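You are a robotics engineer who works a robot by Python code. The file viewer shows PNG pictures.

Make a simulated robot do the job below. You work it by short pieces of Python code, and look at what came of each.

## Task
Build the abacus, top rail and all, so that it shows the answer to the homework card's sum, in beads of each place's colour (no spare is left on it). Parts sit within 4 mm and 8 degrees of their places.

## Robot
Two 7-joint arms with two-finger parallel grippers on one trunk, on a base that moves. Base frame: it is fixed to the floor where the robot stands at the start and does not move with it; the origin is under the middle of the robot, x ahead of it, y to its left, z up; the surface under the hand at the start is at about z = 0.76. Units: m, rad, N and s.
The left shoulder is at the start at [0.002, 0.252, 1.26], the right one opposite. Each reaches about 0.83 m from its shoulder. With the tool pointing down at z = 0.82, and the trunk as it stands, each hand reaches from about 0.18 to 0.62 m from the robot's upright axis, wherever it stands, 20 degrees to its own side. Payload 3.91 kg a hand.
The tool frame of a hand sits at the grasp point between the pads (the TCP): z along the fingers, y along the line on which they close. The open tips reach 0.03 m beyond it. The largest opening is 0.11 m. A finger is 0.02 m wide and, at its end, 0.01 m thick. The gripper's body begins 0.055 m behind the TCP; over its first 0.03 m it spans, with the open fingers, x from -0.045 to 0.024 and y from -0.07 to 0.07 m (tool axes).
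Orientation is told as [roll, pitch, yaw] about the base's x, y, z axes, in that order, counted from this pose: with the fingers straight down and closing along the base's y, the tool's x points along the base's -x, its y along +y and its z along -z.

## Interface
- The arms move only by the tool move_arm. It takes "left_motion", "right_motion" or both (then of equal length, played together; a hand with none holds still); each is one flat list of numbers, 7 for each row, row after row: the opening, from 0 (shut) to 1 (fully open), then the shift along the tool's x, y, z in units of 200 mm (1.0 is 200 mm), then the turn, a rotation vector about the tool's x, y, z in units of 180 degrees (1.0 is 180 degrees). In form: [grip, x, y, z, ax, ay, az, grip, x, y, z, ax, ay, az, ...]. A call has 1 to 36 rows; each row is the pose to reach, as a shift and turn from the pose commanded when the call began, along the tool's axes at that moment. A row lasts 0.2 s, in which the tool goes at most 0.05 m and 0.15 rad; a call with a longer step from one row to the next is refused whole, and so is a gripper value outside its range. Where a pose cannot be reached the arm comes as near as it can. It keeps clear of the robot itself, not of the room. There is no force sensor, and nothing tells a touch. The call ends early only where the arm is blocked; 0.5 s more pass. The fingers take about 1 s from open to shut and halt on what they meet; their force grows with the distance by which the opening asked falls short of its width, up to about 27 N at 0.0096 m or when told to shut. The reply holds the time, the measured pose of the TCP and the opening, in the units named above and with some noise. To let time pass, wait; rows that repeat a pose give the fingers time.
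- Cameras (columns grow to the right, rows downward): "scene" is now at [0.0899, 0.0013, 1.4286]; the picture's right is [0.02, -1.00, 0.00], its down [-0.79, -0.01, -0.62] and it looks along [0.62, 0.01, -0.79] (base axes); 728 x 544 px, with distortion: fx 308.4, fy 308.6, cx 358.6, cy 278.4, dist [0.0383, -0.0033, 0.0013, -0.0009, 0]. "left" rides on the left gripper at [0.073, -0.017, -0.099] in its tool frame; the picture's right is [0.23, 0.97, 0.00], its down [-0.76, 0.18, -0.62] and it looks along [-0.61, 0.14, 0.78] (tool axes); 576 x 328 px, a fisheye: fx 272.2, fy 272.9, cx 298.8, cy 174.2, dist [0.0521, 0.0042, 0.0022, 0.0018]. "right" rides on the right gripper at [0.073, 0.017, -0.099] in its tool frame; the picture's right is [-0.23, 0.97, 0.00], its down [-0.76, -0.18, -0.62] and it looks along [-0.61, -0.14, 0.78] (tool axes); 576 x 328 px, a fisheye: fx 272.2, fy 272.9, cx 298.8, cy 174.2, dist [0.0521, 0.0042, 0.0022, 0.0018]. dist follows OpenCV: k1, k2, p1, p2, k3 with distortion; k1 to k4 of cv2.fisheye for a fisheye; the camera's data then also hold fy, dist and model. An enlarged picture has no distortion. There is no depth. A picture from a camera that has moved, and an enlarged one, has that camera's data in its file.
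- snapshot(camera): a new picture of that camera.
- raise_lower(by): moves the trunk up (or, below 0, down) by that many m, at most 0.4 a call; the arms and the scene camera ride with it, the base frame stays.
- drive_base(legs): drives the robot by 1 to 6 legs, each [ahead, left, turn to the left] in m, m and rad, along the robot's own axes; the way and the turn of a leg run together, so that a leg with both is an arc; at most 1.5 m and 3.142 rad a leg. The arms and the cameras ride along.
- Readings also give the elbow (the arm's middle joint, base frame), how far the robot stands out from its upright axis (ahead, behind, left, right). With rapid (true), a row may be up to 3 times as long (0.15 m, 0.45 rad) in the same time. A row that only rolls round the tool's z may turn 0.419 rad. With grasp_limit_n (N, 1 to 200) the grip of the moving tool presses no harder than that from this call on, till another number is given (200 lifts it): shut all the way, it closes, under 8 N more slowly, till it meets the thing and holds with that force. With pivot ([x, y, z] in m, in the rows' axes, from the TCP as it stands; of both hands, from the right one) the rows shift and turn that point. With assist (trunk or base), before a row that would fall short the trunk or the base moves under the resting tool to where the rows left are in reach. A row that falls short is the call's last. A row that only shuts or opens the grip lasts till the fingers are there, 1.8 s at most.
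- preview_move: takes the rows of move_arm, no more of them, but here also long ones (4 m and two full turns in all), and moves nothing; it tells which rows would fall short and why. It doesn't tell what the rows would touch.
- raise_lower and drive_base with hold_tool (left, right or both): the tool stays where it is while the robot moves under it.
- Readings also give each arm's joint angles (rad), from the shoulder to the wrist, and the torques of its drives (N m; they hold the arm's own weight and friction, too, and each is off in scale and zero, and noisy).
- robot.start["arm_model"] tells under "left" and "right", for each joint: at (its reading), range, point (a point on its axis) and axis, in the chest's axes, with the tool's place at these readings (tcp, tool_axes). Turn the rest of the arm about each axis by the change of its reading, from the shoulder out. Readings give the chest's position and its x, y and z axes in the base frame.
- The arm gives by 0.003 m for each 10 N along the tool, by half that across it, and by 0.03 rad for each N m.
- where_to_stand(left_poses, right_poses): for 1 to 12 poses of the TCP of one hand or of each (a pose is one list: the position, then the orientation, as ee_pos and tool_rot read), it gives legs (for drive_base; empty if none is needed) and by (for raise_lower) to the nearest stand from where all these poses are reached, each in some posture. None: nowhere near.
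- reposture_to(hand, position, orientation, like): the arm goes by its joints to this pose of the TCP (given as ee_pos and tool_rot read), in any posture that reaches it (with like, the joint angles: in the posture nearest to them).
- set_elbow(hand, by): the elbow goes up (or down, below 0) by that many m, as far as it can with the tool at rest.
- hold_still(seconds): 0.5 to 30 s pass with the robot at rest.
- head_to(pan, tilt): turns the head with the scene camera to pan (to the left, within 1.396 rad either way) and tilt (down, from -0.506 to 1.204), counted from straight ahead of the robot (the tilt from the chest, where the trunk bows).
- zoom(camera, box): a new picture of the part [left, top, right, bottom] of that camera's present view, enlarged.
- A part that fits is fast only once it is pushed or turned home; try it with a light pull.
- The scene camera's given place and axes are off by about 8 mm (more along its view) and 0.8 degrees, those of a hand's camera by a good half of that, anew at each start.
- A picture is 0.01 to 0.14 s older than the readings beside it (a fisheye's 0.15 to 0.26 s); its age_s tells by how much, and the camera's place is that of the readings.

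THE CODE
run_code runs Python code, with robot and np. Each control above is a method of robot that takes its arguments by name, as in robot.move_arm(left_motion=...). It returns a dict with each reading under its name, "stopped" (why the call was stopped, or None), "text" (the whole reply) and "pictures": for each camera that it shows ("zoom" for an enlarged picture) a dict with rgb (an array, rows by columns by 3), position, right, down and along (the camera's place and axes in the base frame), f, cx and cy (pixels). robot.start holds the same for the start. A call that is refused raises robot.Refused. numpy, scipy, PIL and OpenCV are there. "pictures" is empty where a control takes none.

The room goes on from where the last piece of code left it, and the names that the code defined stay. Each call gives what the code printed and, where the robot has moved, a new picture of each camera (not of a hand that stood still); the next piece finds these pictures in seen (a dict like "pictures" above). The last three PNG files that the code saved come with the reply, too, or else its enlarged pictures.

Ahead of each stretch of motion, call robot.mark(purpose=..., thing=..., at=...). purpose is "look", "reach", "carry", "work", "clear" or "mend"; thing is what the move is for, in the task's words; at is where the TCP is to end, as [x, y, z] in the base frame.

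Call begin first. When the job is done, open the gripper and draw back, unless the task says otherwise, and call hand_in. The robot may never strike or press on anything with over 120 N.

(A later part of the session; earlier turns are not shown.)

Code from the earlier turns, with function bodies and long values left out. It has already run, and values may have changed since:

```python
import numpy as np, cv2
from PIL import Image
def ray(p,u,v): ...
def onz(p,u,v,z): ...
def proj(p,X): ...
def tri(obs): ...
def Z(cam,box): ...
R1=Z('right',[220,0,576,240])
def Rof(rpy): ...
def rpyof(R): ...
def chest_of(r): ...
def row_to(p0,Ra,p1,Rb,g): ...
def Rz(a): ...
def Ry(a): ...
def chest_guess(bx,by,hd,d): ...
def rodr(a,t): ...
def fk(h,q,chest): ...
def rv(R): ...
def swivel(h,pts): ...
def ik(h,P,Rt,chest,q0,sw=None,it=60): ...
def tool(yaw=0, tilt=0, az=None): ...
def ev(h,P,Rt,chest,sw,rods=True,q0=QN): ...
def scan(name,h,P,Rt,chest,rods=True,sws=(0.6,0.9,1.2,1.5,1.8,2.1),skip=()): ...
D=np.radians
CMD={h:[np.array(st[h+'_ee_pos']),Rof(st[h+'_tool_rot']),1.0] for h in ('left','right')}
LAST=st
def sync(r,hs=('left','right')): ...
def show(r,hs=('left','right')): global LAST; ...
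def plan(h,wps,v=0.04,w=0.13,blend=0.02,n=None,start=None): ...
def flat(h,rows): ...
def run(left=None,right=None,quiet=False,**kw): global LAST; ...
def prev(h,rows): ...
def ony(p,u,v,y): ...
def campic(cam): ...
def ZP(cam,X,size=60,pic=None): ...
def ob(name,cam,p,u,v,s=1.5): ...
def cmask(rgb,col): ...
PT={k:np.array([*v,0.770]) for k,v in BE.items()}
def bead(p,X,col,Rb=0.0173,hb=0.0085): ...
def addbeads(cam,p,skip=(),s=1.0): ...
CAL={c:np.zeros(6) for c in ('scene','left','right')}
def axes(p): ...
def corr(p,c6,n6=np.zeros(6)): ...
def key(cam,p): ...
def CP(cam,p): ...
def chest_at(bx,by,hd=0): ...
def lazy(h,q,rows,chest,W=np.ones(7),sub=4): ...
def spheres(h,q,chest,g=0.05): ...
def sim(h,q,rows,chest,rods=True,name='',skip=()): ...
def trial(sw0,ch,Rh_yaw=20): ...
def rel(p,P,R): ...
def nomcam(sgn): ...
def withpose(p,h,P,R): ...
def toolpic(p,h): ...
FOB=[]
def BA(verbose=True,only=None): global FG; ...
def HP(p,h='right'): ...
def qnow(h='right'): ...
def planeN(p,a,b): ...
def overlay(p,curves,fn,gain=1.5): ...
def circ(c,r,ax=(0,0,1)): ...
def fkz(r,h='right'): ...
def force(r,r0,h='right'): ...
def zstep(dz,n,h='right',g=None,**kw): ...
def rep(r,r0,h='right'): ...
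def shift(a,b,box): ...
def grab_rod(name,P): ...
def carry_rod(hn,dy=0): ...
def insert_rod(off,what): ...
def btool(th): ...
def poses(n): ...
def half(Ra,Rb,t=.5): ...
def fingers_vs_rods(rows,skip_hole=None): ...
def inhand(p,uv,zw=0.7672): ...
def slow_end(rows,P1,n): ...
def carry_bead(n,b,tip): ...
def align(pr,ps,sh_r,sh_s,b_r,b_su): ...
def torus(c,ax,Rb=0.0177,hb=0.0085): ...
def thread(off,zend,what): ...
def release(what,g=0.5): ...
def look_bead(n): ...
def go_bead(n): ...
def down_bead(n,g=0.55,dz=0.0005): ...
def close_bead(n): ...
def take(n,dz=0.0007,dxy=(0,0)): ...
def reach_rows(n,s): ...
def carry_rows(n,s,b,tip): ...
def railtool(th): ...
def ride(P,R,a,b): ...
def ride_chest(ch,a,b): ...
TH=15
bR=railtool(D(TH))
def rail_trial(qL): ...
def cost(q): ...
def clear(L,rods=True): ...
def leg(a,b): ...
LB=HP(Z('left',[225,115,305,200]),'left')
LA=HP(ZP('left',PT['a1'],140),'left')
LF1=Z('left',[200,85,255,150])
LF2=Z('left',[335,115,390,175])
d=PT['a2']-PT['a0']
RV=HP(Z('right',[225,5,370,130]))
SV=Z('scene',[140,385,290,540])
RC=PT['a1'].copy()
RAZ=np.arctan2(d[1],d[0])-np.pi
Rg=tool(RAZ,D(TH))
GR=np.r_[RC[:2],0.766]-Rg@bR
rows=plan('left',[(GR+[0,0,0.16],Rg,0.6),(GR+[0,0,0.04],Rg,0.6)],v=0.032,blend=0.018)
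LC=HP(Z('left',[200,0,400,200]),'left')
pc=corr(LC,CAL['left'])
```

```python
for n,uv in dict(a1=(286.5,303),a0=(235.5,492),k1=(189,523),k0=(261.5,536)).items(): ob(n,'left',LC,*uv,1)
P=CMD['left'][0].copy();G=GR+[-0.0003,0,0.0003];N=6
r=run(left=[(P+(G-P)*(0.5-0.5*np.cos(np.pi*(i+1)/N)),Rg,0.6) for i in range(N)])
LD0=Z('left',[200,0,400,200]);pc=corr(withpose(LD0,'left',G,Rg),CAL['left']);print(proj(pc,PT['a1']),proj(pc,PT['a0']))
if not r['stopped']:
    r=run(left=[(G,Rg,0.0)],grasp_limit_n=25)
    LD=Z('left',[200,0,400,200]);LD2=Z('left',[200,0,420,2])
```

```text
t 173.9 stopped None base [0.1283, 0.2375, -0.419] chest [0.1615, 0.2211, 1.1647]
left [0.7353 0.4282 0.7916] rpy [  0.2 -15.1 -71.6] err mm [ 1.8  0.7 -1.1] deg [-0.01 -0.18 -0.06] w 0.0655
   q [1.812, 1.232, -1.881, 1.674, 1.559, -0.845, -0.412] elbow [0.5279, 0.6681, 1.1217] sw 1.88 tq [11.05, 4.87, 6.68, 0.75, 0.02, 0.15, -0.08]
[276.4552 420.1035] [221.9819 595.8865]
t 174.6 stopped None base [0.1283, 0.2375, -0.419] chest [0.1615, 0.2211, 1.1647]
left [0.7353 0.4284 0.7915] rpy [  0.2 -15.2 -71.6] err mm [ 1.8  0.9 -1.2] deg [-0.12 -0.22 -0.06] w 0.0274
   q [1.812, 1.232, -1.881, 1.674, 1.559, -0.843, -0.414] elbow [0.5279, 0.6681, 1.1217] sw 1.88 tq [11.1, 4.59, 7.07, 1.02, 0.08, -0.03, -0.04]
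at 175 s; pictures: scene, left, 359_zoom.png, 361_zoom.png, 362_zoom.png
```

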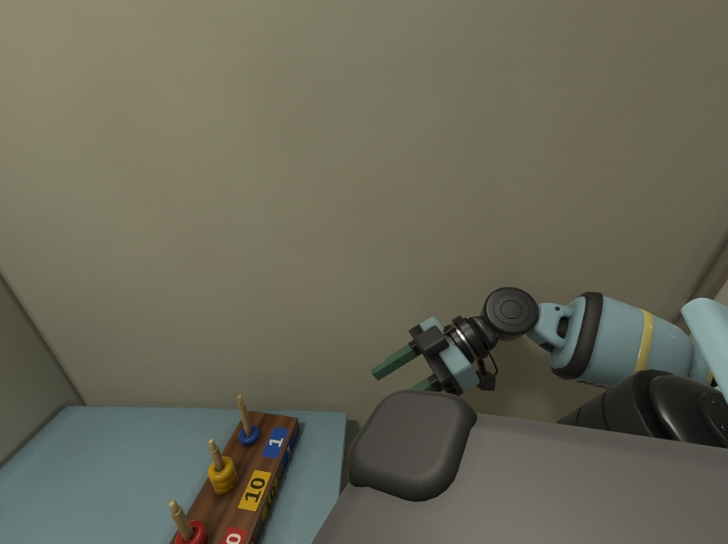

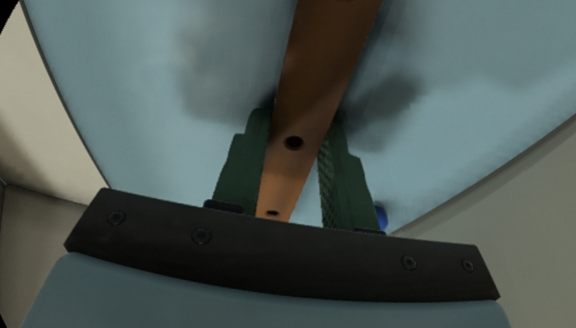

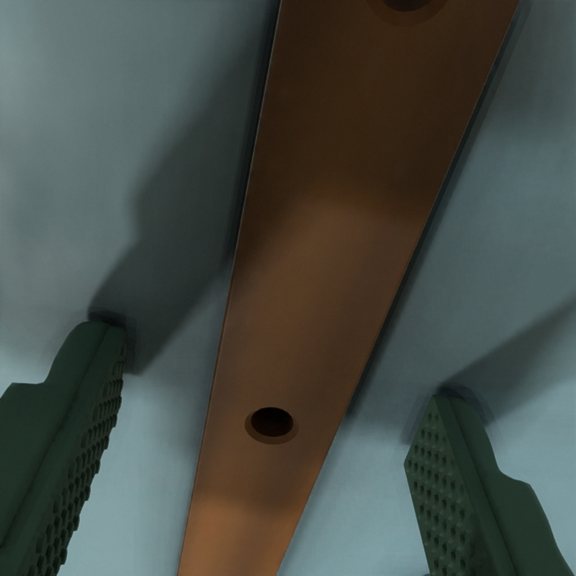

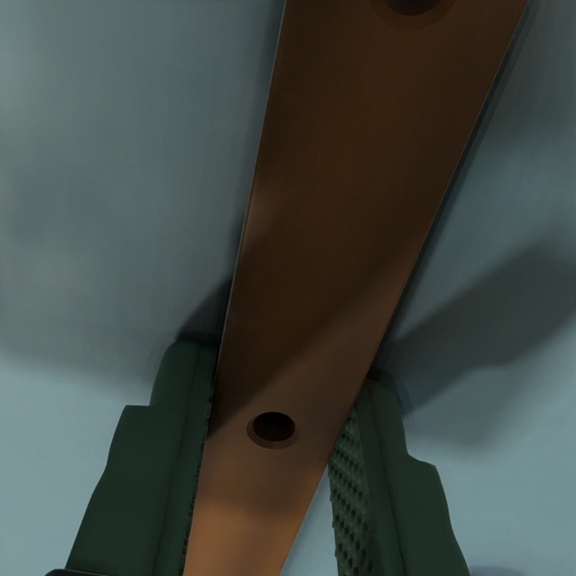

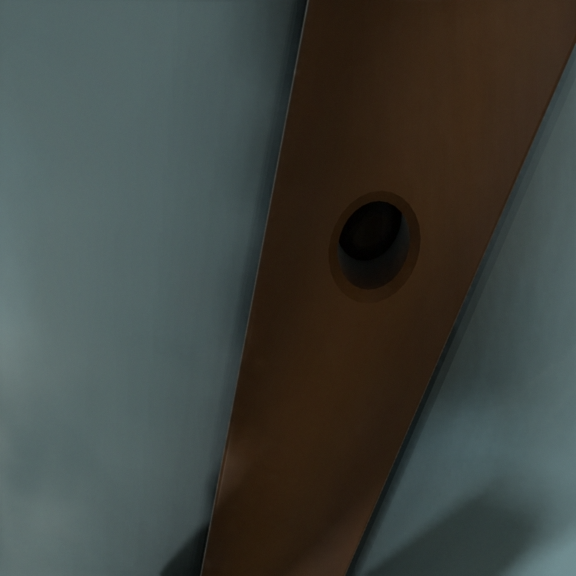

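```python
G,Rg_=CMD['left'][:2];ztop=0.7728
H1t=Rg.T@(onz(corr(withpose(LD,'left',G,Rg),CAL['left']),273.5,430,ztop)-G);H2t=Rg.T@(onz(corr(withpose(LD2,'left',G,Rg),CAL['left']),374.5,246.5,ztop)-G)
print(H1t,H2t,np.linalg.norm(H2t-H1t))
pr=CP('right',RV);ps=CP('scene',SV)
for n,a,c in (('s2',(104.5,417),(453.5,70)),('s1',(297,389),(357,228)),('s0',(471.5,364),(230.5,441))):
    print(n,tri([(pr,*a),(ps,*c)]))
for n,a,c in (('t2',(114.5,461),(445,46)),('t1',(304.5,431),(348.5,201.5)),('t0',(478,404),(218.5,411))):
    print(n,tri([(pr,*a),(ps,*c)]))
```

```text
[-0.0021  0.0002  0.0212] [0.0769 0.0002 0.    ] 0.08177453417091299
s2 (array([ 0.4827, -0.2315,  0.893 ]), [0.0001, 0.0001])
s1 (array([ 0.488 , -0.1514,  0.8925]), [0.0002, 0.0002])
s0 (array([ 0.4917, -0.0708,  0.8925]), [0.0005, 0.0005])
t2 (array([ 0.4835, -0.2314,  0.9099]), [0.0002, 0.0002])
t1 (array([ 0.4877, -0.1519,  0.9097]), [0.0, 0.0])
t0 (array([ 0.4914, -0.0716,  0.9101]), [0.0002, 0.0002])
at 175 s; pictures: none, as the robot has not moved
```

```python
oc=toolpic(LD,'left')['position'];k=0.080/np.linalg.norm(H2t-H1t);H1t=oc+k*(H1t-oc);H2t=oc+k*(H2t-oc);print(H1t,H2t)
TC=np.array([0.4875,-0.1516]);AAZ=D(-92.8)
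u=Rg@(H2t-H1t);dz_=AAZ+np.pi-np.arctan2(u[1],u[0]);Rh=Rz(dz_)@Rg;HV=np.r_[TC,0.9345]-Rh@H1t;print(np.degrees(dz_),HV)
P=CMD['left'][0]
rows=plan('left',[(P+[0,0,0.08],Rg,0),([0.735,0.385,1.02],Rg,0),([0.70,0.25,1.115],half(Rg,Rh,.4),0),([0.555,-0.045,1.11],Rh,0),(HV+[0.004,0.008,0.06],Rh,0),(HV+[0,0,0.018],Rh,0)],v=0.032,blend=0.016)
rows=slow_end(rows,HV,3)
sim('left',qnow('left'),rows,chest_of(LAST),True,'carry',('body','cam','wrist'))
def railclear(rows):
    m=9
    for P,R,g in rows:
        u=R@(H2t-H1t)/0.08;c=P+R@H1t-[0,0,0.007];m=min(m,clear([(c+u*s,0.016,'rail') for s in np.linspace(-.1,.1,9)],False)['card'][0])
    return m
print(len(rows),railclear(rows));pv=robot.preview_move(left_motion=flat('left',rows))['text'];print(pv)
if 'every row' in pv and len(rows)<=36:
    robot.mark(purpose='carry',thing='top rail onto the three rods',at=(HV-[0,0,0.028]).tolist())
    r=run(left=rows)
    Y1=HP(Z('right',[225,45,375,160]));Y2=Z('scene',[130,370,290,540]);Y3=HP(Z('left',[200,0,420,2]),'left')
```

```text
[-0.0005 -0.0001  0.0186] [ 0.0768 -0.0002 -0.0021]
-21.336208733968157 [ 0.4878 -0.1463  0.9523]
carry     n34 err0 lim0.13 sw1.76 [ 2.07 -0.28 -1.74  1.07  1.68 -1.18  0.14] rwall:18bo bwall:9bo card:7fo table:8bo rods:15fo
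34 0.045605671323056034
every row is in reach
t 182.0 stopped None base [0.1283, 0.2375, -0.419] chest [0.1617, 0.2213, 1.1629]
left [ 0.4886 -0.148   0.9521] rpy [ -0.1 -15.2 -93. ] err mm [ 0.8 -1.7 -0.2] deg [-0.18  0.12 -0.17] w 0.0274
   q [2.011, -0.269, -1.649, 1.073, 1.576, -1.241, 0.145] elbow [0.5226, 0.2084, 1.1535] sw 1.64 tq [16.77, 2.15, 6.75, 0.2, -0.09, 0.24, -0.04]
at 182 s; pictures: scene, left, 366_zoom.png, 367_zoom.png, 368_zoom.png
```

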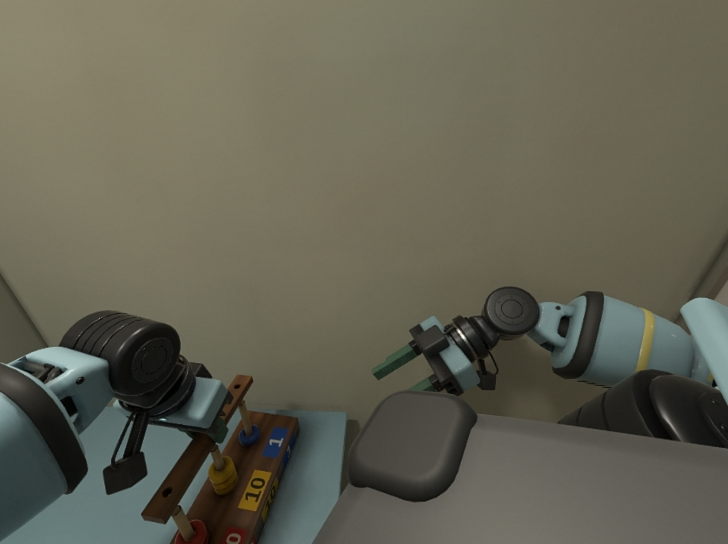

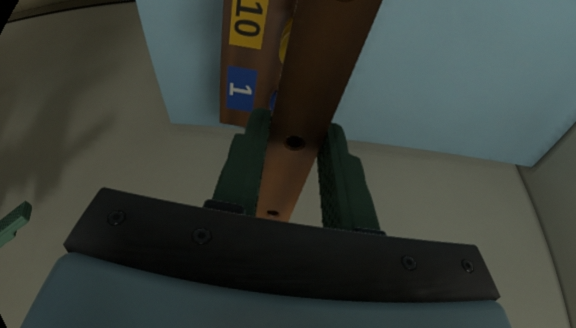

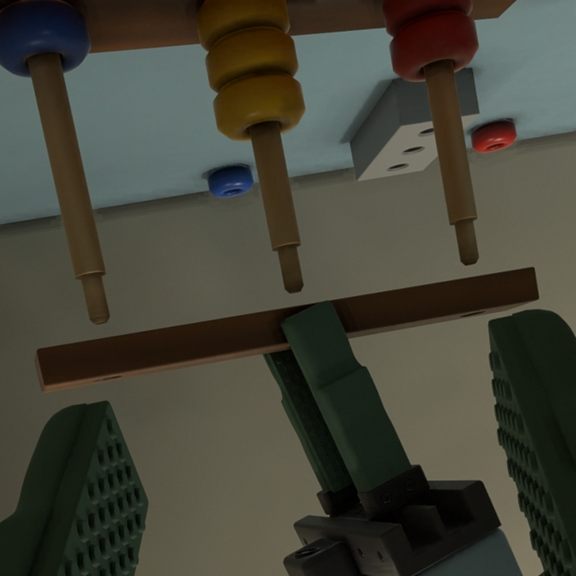

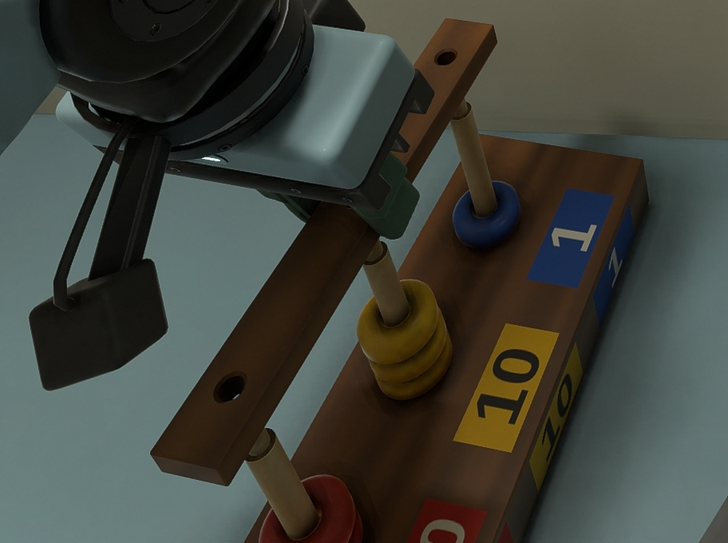

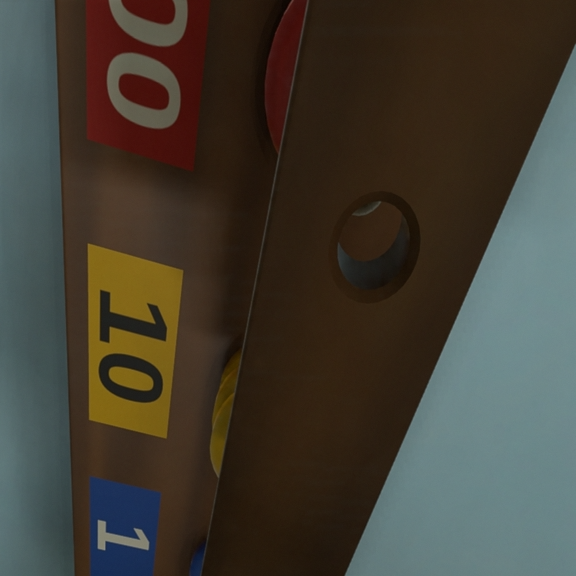

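```python
Ya=HP(ZP('right',[0.4835,-0.2314,0.917],50));Yb=HP(ZP('right',[0.4914,-0.0716,0.917],50))
import PIL.Image as PI
Yc=ZP('scene',[0.4835,-0.2314,0.915],64);Yd=ZP('scene',[0.4914,-0.0716,0.915],80)
def br(p,g=1.6): return np.clip(255*(p['rgb']/255.)**0.7*1.1,0,255).astype(np.uint8)
Image.fromarray(np.hstack([br(Ya),br(Yb)])).save('o1.png');Image.fromarray(br(Yc)).save('o2.png');Image.fromarray(br(Yd)).save('o3.png')
```

```text
at 182 s; pictures: o1.png, o2.png, o3.png
```

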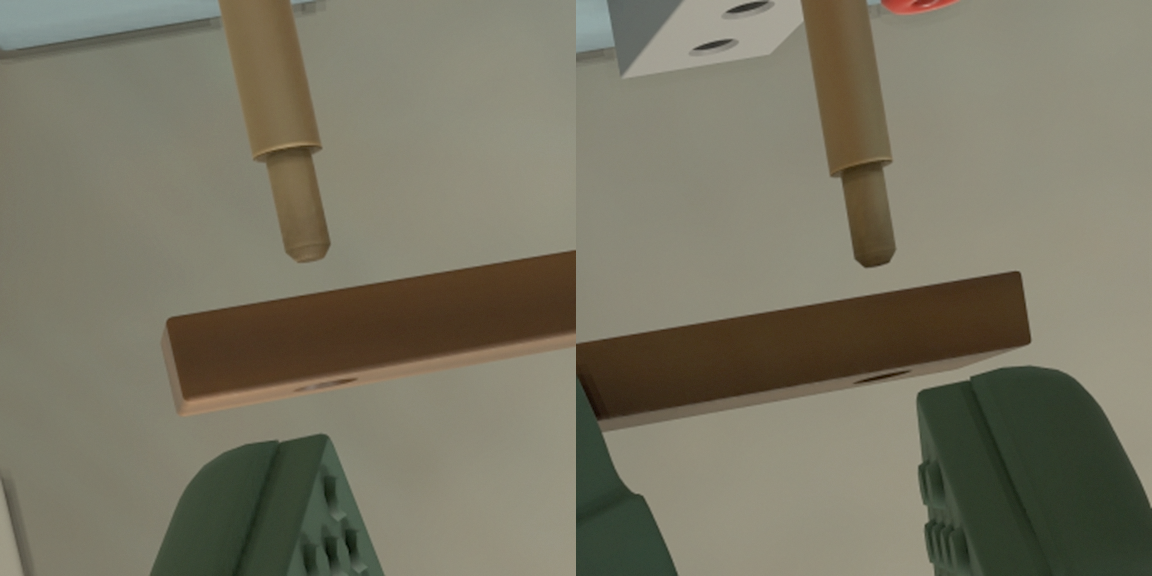

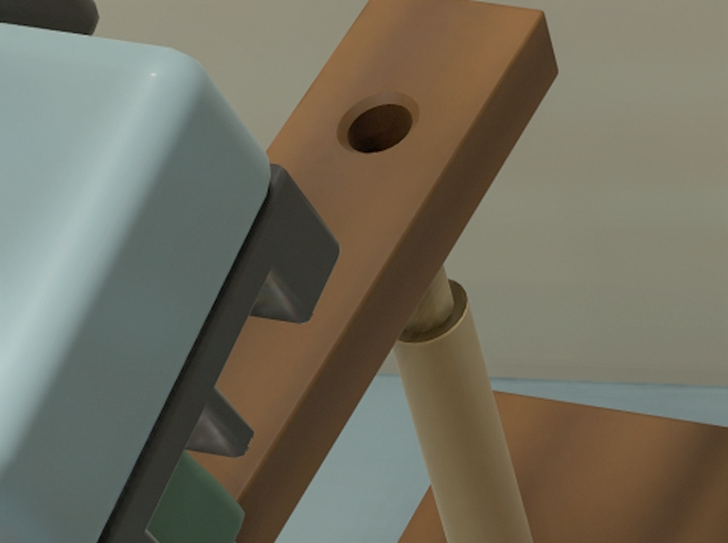

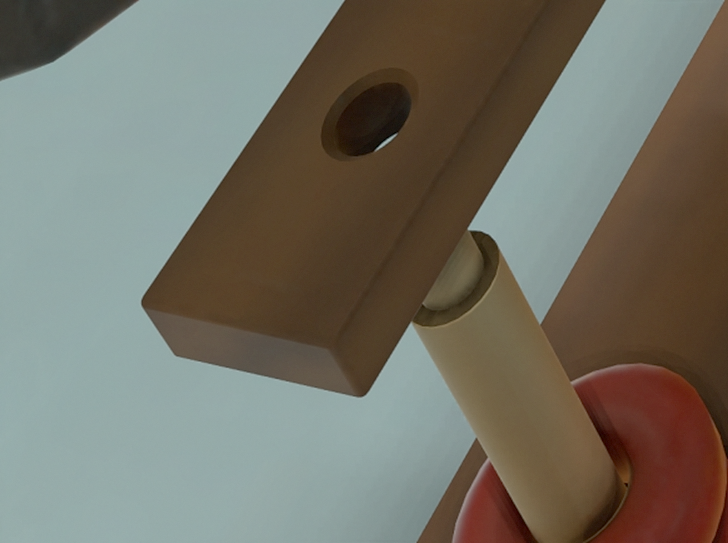

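```python
pa,pb,pc_,pd=CP('right',Ya),CP('right',Yb),CP('scene',Yc),CP('scene',Yd)
ha=tri([(pa,326,385.5),(pc_,378.5,123)]);sa=tri([(pa,287,153.5),(pc_,431,311)])
hb=tri([(pb,306,376),(pd,370,114)]);sb=tri([(pb,285.5,167),(pd,455,279)])
print(ha,sa,(ha[0]-sa[0])*1000);print(hb,sb,(hb[0]-sb[0])*1000)
def onx(p,u,v,x):
    o,d=ray(p,u,v);return o+d*(x-o[0])/d[0]
print('tips',onx(pa,308,250,sa[0][0]),onx(pb,297.5,255,sb[0][0]))
print('rail thickness',(onx(pa,184,399,ha[0][0]-0.0148)-onx(pa,167,319,ha[0][0]-0.0148))[2])
overlay(pc_,[(circ(ha[0],.0055),(0,255,0)),(circ(sa[0],.006),(0,255,255))],'o1.png');overlay(pd,[(circ(hb[0],.0055),(0,255,0)),(circ(sb[0],.006),(0,255,255))],'o2.png')
```

```text
(array([ 0.4841, -0.2339,  0.9331]), [0.0002, 0.0002]) (array([ 0.4829, -0.2322,  0.894 ]), [0.0003, 0.0003]) [ 1.2045 -1.7344 39.0763]
(array([ 0.493 , -0.0739,  0.9322]), [0.0001, 0.0001]) (array([ 0.4914, -0.072 ,  0.8935]), [0.0002, 0.0002]) [ 1.5891 -1.9293 38.6931]
tips [ 0.4829 -0.232   0.9102] [ 0.4914 -0.0723  0.9098]
rail thickness 0.013059473153284151
at 182 s; pictures: o1.png, o2.png
```

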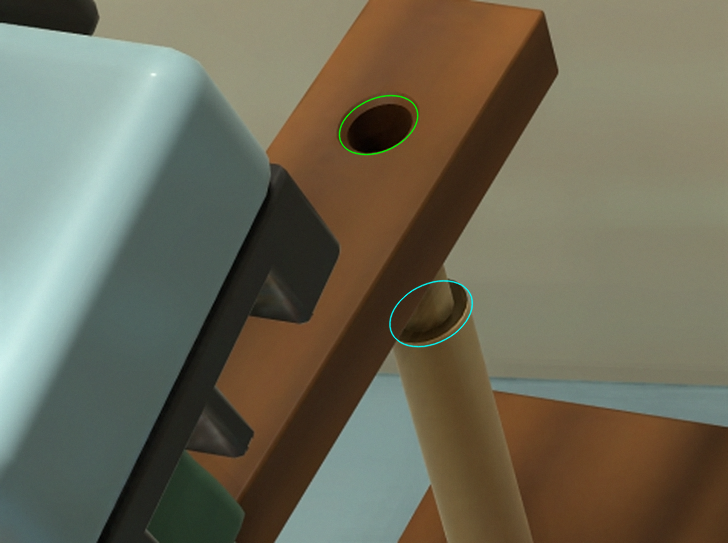

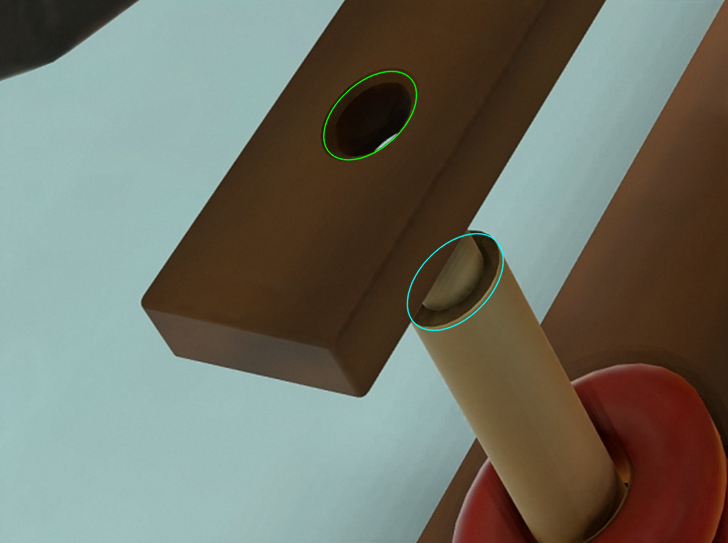

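```python
r0=LAST;P0=CMD['left'][0].copy();R=CMD['left'][1];P=P0+[-0.0014,0.0018,0]
robot.mark(purpose='carry',thing='top rail onto the three rods',at=(P-[0,0,0.026]).tolist())
r=run(left=[(P-[0,0,z],R,0) for z in (0.0015,0.004,0.0065,0.009,0.012,0.015,0.018,0.0205)],quiet=True);rep(r,r0,'left')
Y4=HP(Z('right',[225,45,375,160]));Y5=Z('scene',[130,370,290,540]);Y6=HP(Z('left',[200,0,420,2]),'left')
```

```text
cmd z 0.9318 read [ 0.4866 -0.1451  0.9308] fk d [ -1.    1.8 -20.2] F [-0.3  0.4  0.8] rot [-0.18  0.12 -0.17] w 0.0274 None
at 184 s; pictures: scene, left, 379_zoom.png, 380_zoom.png, 381_zoom.png
```

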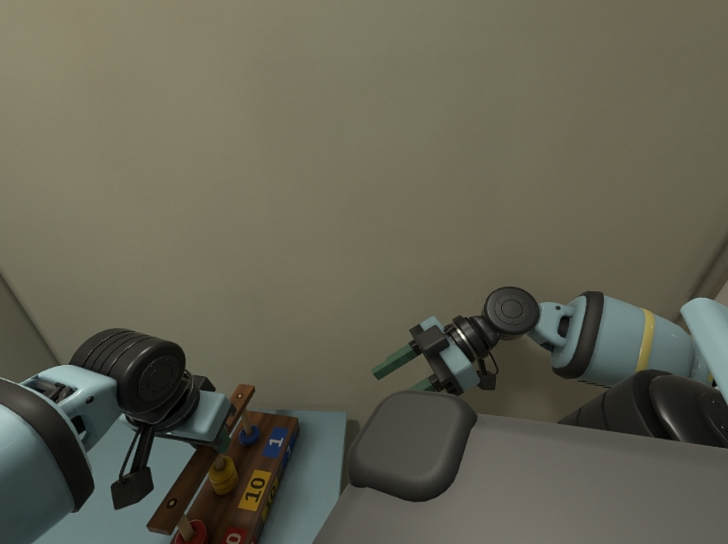

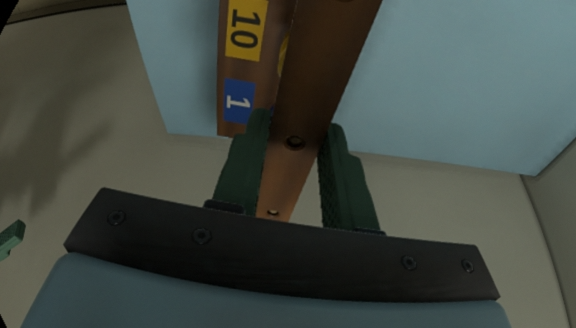

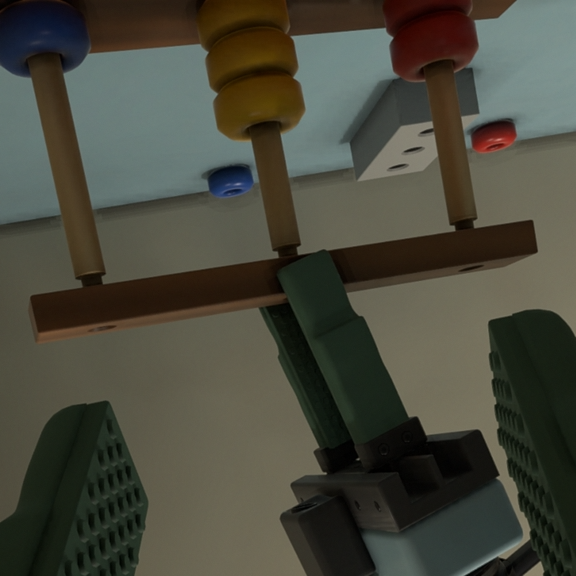

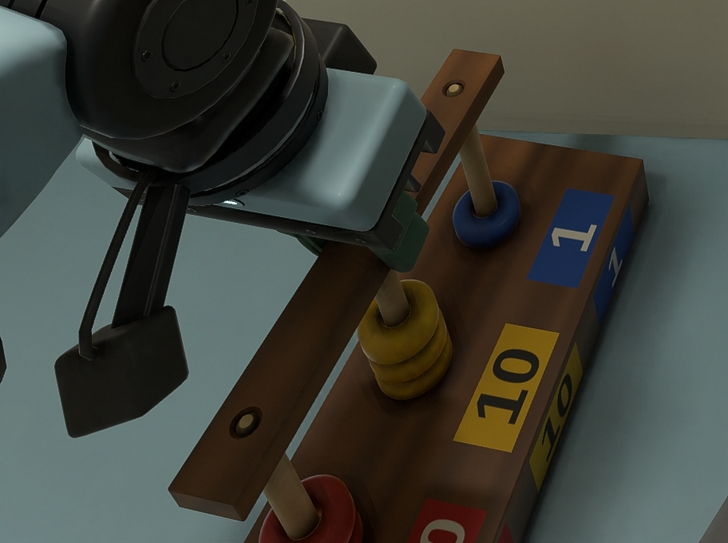

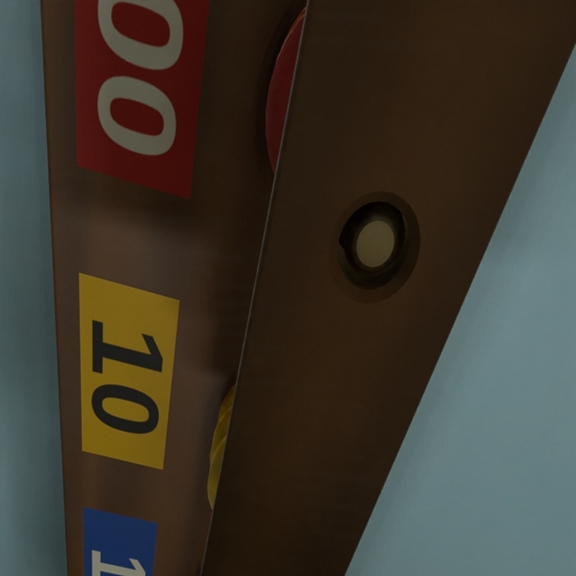

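```python
r0=LAST;P=CMD['left'][0].copy();zseat=P[2]-0.0054
robot.mark(purpose='work',thing='press the top rail home',at=[P[0],P[1],zseat])
r=zstep(-0.012,5,'left');rep(r,r0,'left')
Y7=HP(Z('right',[225,45,375,160]));Y8=Z('scene',[130,370,290,540]);Y9=HP(Z('left',[200,0,400,200]),'left')
```

```text
cmd z 0.9198 read [ 0.488  -0.1466  0.9262] fk d [ 2.  -1.6 -4. ] F [ -0.5  -0.1 -15. ] rot [-0.53 -0.14 -0.04] w 0.0274 None
at 185 s; pictures: scene, left, 384_zoom.png, 385_zoom.png, 386_zoom.png
```

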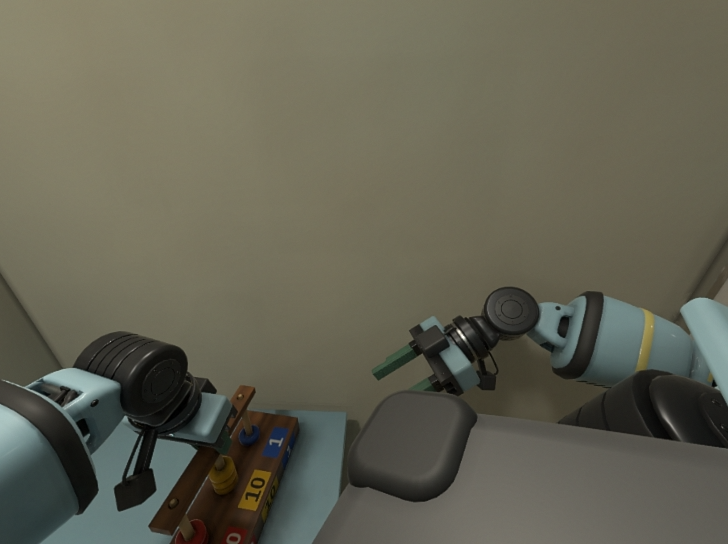

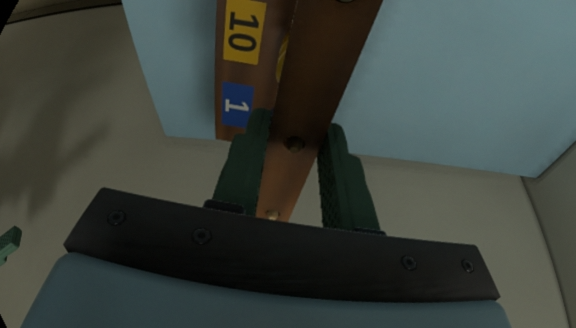

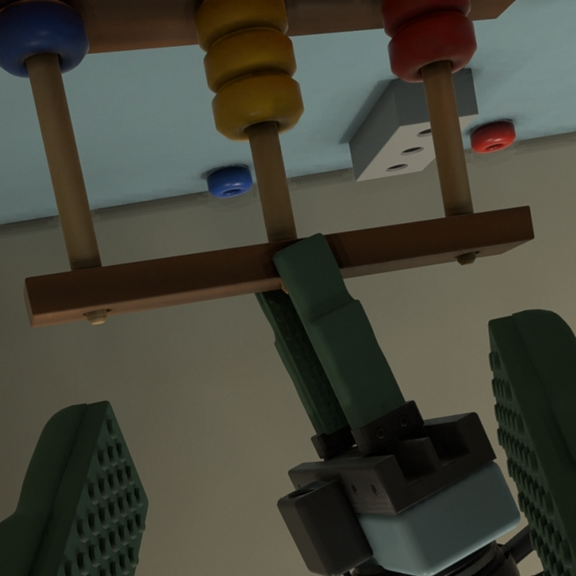

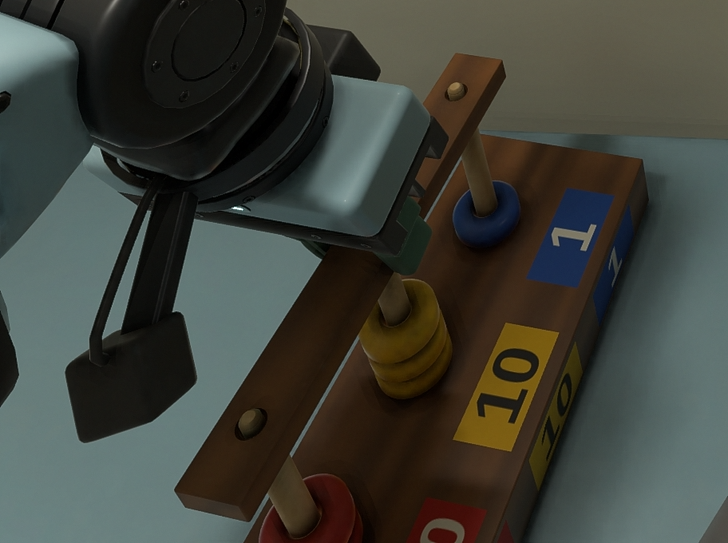

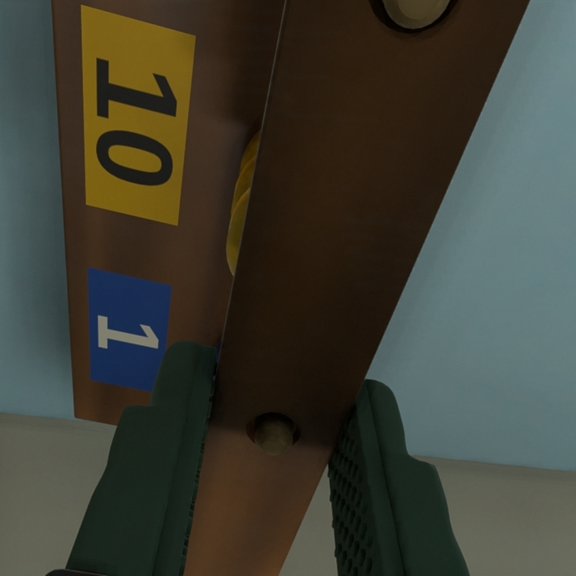

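```python
robot.mark(purpose='work',thing='light pull on the top rail',at=[P[0],P[1],zseat+0.0015])
r=zstep(zseat+0.0015-CMD['left'][0][2],4,'left');rep(r,r0,'left')
Za=HP(ZP('right',[0.4835,-0.2314,0.90],50));Zb=HP(ZP('right',[0.4914,-0.0716,0.90],50));Y10=HP(Z('right',[225,45,375,160]))
Image.fromarray(np.hstack([br(Za),br(Zb)])).save('o1.png')
for nm,box in (('rod2',(30,60,95,200)),('rod0',(420,70,480,190)),('railL',(15,255,200,335)),('railR',(380,195,545,270))): print(nm,shift(Y7,Y10,box))
```

```text
cmd z 0.9279 read [ 0.4879 -0.1454  0.9279] fk d [ 1.5  0.2 -2.6] F [-1.   0.  -0.2] rot [ 0.15 -0.17 -0.09] w 0.0274 None
rod2 [ 1.6 -0.9]
rod0 [ 1.2 -0.8]
railL [ 1.7 -0. ]
railR [2.5 1.6]
at 186 s; pictures: scene, o1.png
```

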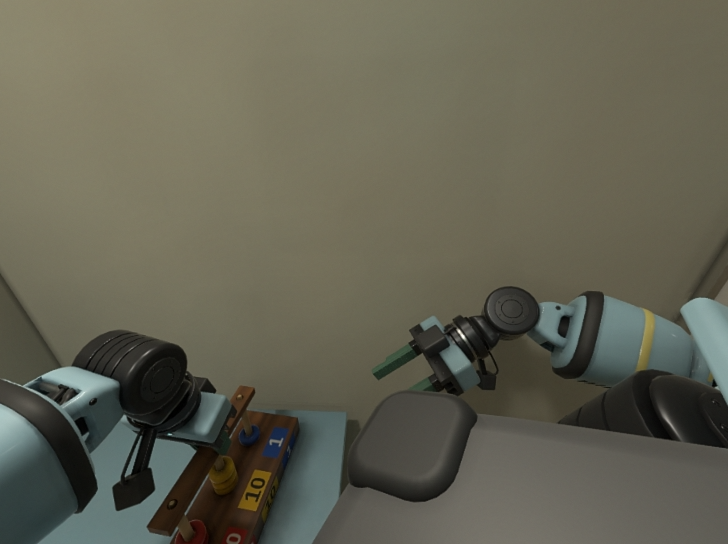

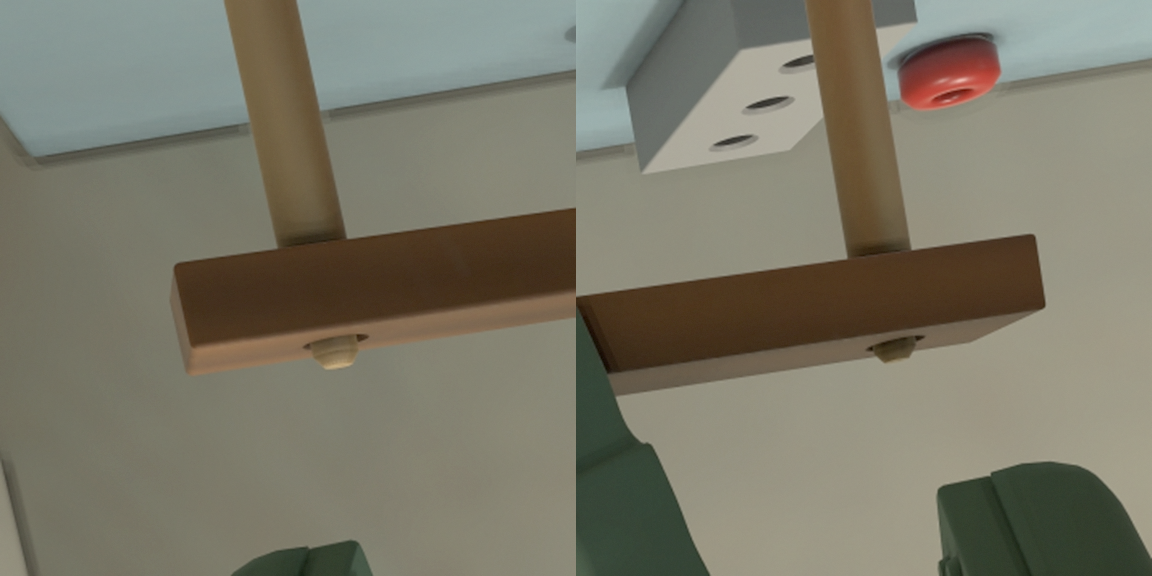

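```python
robot.mark(purpose='work',thing='seat the top rail again',at=[P[0],P[1],zseat])
r=zstep(zseat-0.0012-CMD['left'][0][2],2,'left');rep(r,r0,'left')
P,R,_=CMD['left'];E=np.array([0.565,0.02,1.12])
rows=plan('left',[(P+[0,0.003,0.07],None,0.6),(E,None,0.6)],v=0.032,blend=0.015,start=(P,R,0.6))
sim('left',qnow('left'),rows,chest_of(LAST),True,'clear',('body','cam','wrist'))
robot.mark(purpose='clear',thing='top rail',at=E.tolist())
r=run(left=[(P,R,0.6)],quiet=True);print(r['left_grip_width'])
pv=robot.preview_move(left_motion=flat('left',rows))['text'];print(pv)
if 'every row' in pv and r['left_grip_width']>0.05: r=run(left=rows)
FA=HP(Z('right',[215,0,380,135]));FS=Z('scene',[120,365,320,544]);FL=HP(ZP('left',[0.488,-0.151,0.86],130),'left')
```

```text
cmd z 0.9252 read [ 0.4883 -0.1463  0.9257] fk d [ 1.1 -0.3 -3.5] F [-0.5  0.6 -3.3] rot [-0.47 -0.09 -0.05] w 0.0274 None
clear     n11 err0 lim0.13 sw1.58 [ 2.24  0.27 -1.43  1.58  1.77 -1.51  0.14] rwall:18bo bwall:24up card:7up table:21bo rods:12fo
0.0667
every row is in reach
t 190.5 stopped None base [0.1283, 0.2374, -0.419] chest [0.1613, 0.221, 1.1657]
left [0.5657 0.0194 1.1197] rpy [  0.  -14.9 -92.9] err mm [ 0.7 -0.6 -0.3] deg [ 0.1  -0.01 -0.02] w 0.0667
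   q [2.238, 0.271, -1.436, 1.576, 1.765, -1.506, 0.14] elbow [0.5977, 0.3702, 1.2365] sw 1.58 tq [17.48, 2.32, 7.49, -1.14, 0.02, -0.01, -0.12]
at 190 s; pictures: scene, left, 399_zoom.png, 400_zoom.png, 402_zoom.png
```

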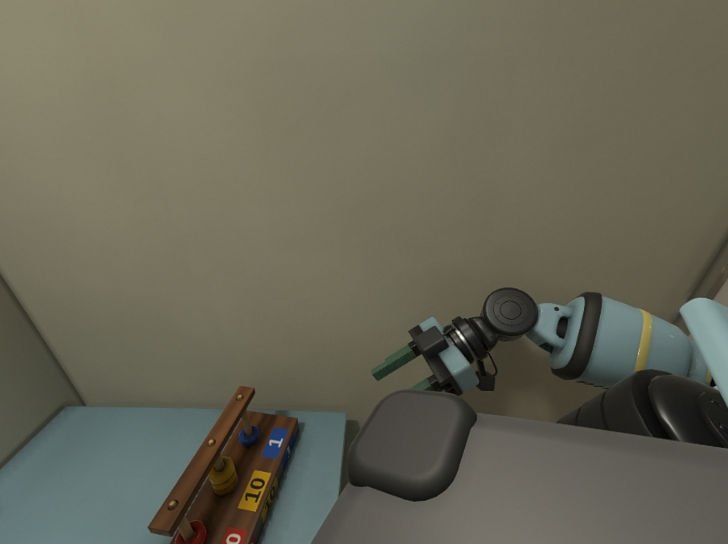

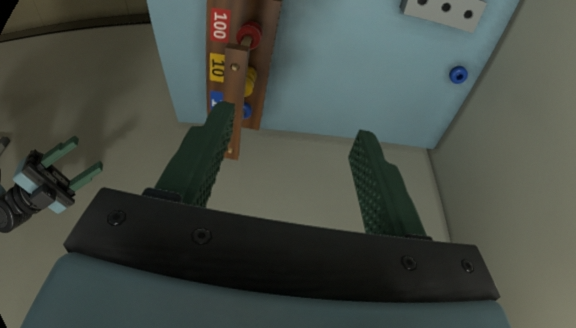

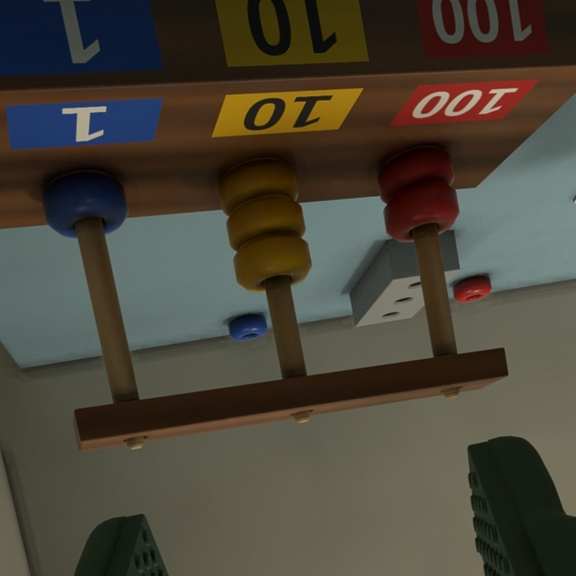

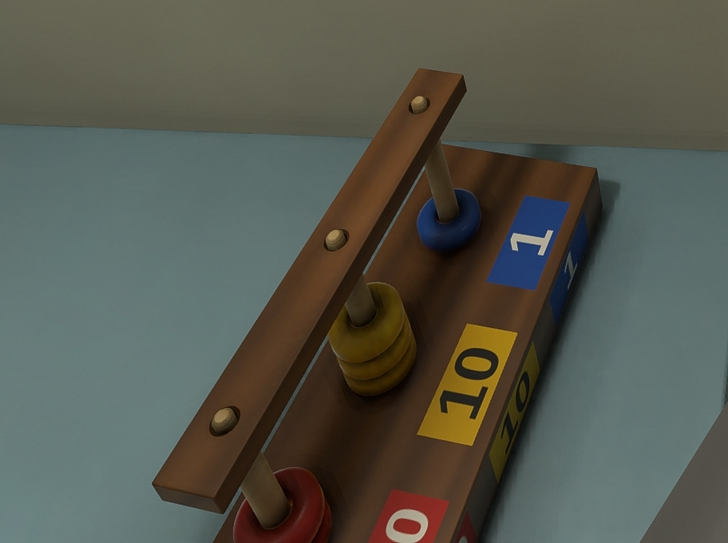

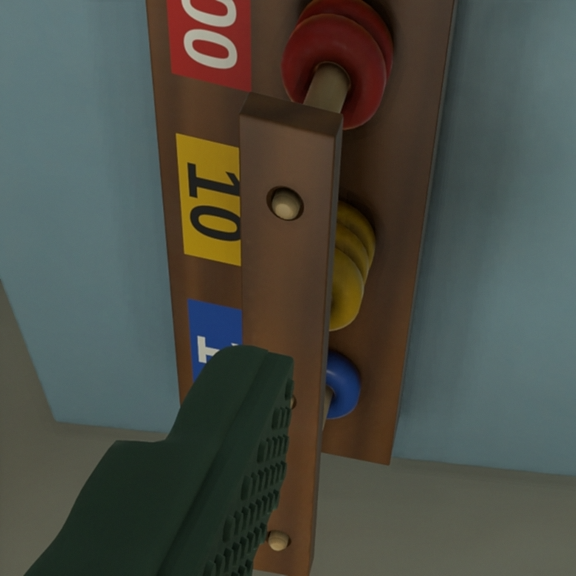

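```python
pr=CP('right',FA);ps=CP('scene',FS);pl=CP('left',FL)
for h,a,c in (('h2',(137,447),(418.5,101.5)),('h1',(304,420),(335,235.5)),('h0',(452,395),(222.5,415))):
    X,e=tri([(pr,*a),(ps,*c)]);print(h,'peg tip',X,e,'off its hole mm',((X-PT[h])*1000).round(1))
print('blue bead',(tri([(pr,86,203),(ps,449,220)])[0]-PT['h2'])*1000)
print('top yellow',(tri([(pr,273,261),(ps,368,322)])[0]-PT['h1'])*1000)
print('top red',(tri([(pr,422,209),(pl,334.5,71)])[0]-PT['h0'])*1000)
print('rail corners',tri([(pr,508,374),(ps,215,502)]),tri([(pr,80,440),(ps,463.5,74)]))
print('base corner now',onz(ps,597.5,168,PT['h0'][2]),'at start',onz(CP('right',R1),29,82,PT['h0'][2]))
CV=HP(Z('right',[375,0,576,160]));pc=CP('right',CV)
overlay(pc,[(circ(PT['cTR'],.005,pc['along']),(0,255,0)),(circ(PT['cTL'],.005,pc['along']),(0,255,0))],'o1.png',1.2)
```

```text
h2 peg tip [ 0.4826 -0.2316  0.9123] [0.0001, 0.0001] off its hole mm [ -1.6  -0.7 112.7]
h1 peg tip [ 0.4867 -0.1515  0.9122] [0.0004, 0.0004] off its hole mm [ -1.2  -0.4 112.7]
h0 peg tip [ 0.4913 -0.0721  0.9115] [0.0006, 0.0006] off its hole mm [ -0.1  -0.9 112. ]
blue bead [ 0.051  -0.2011  7.2376]
top yellow [-0.8863 -0.7362 39.3449]
top red [-1.4762 -0.86   22.7136]
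rail corners (array([ 0.4783, -0.0461,  0.9071]), [0.0005, 0.0005]) (array([ 0.468 , -0.2561,  0.9078]), [0.0005, 0.0005])
base corner now [ 0.4079 -0.2827  0.7996] at start [ 0.4102 -0.2817  0.7996]
at 190 s; pictures: o1.png
```

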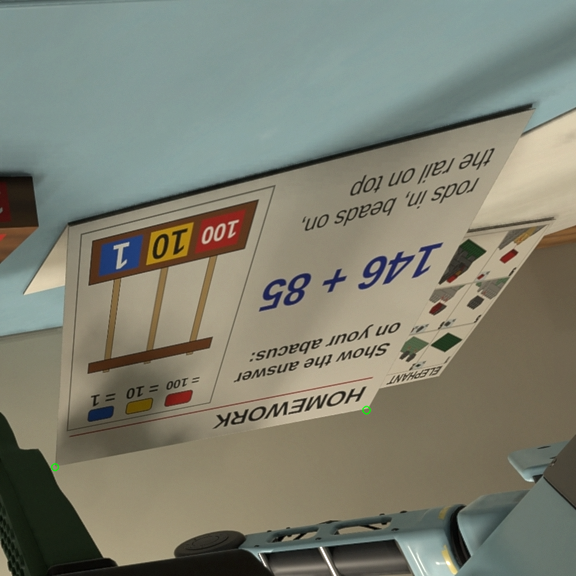

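Request:
hand_in()

```text
Handed in.
```

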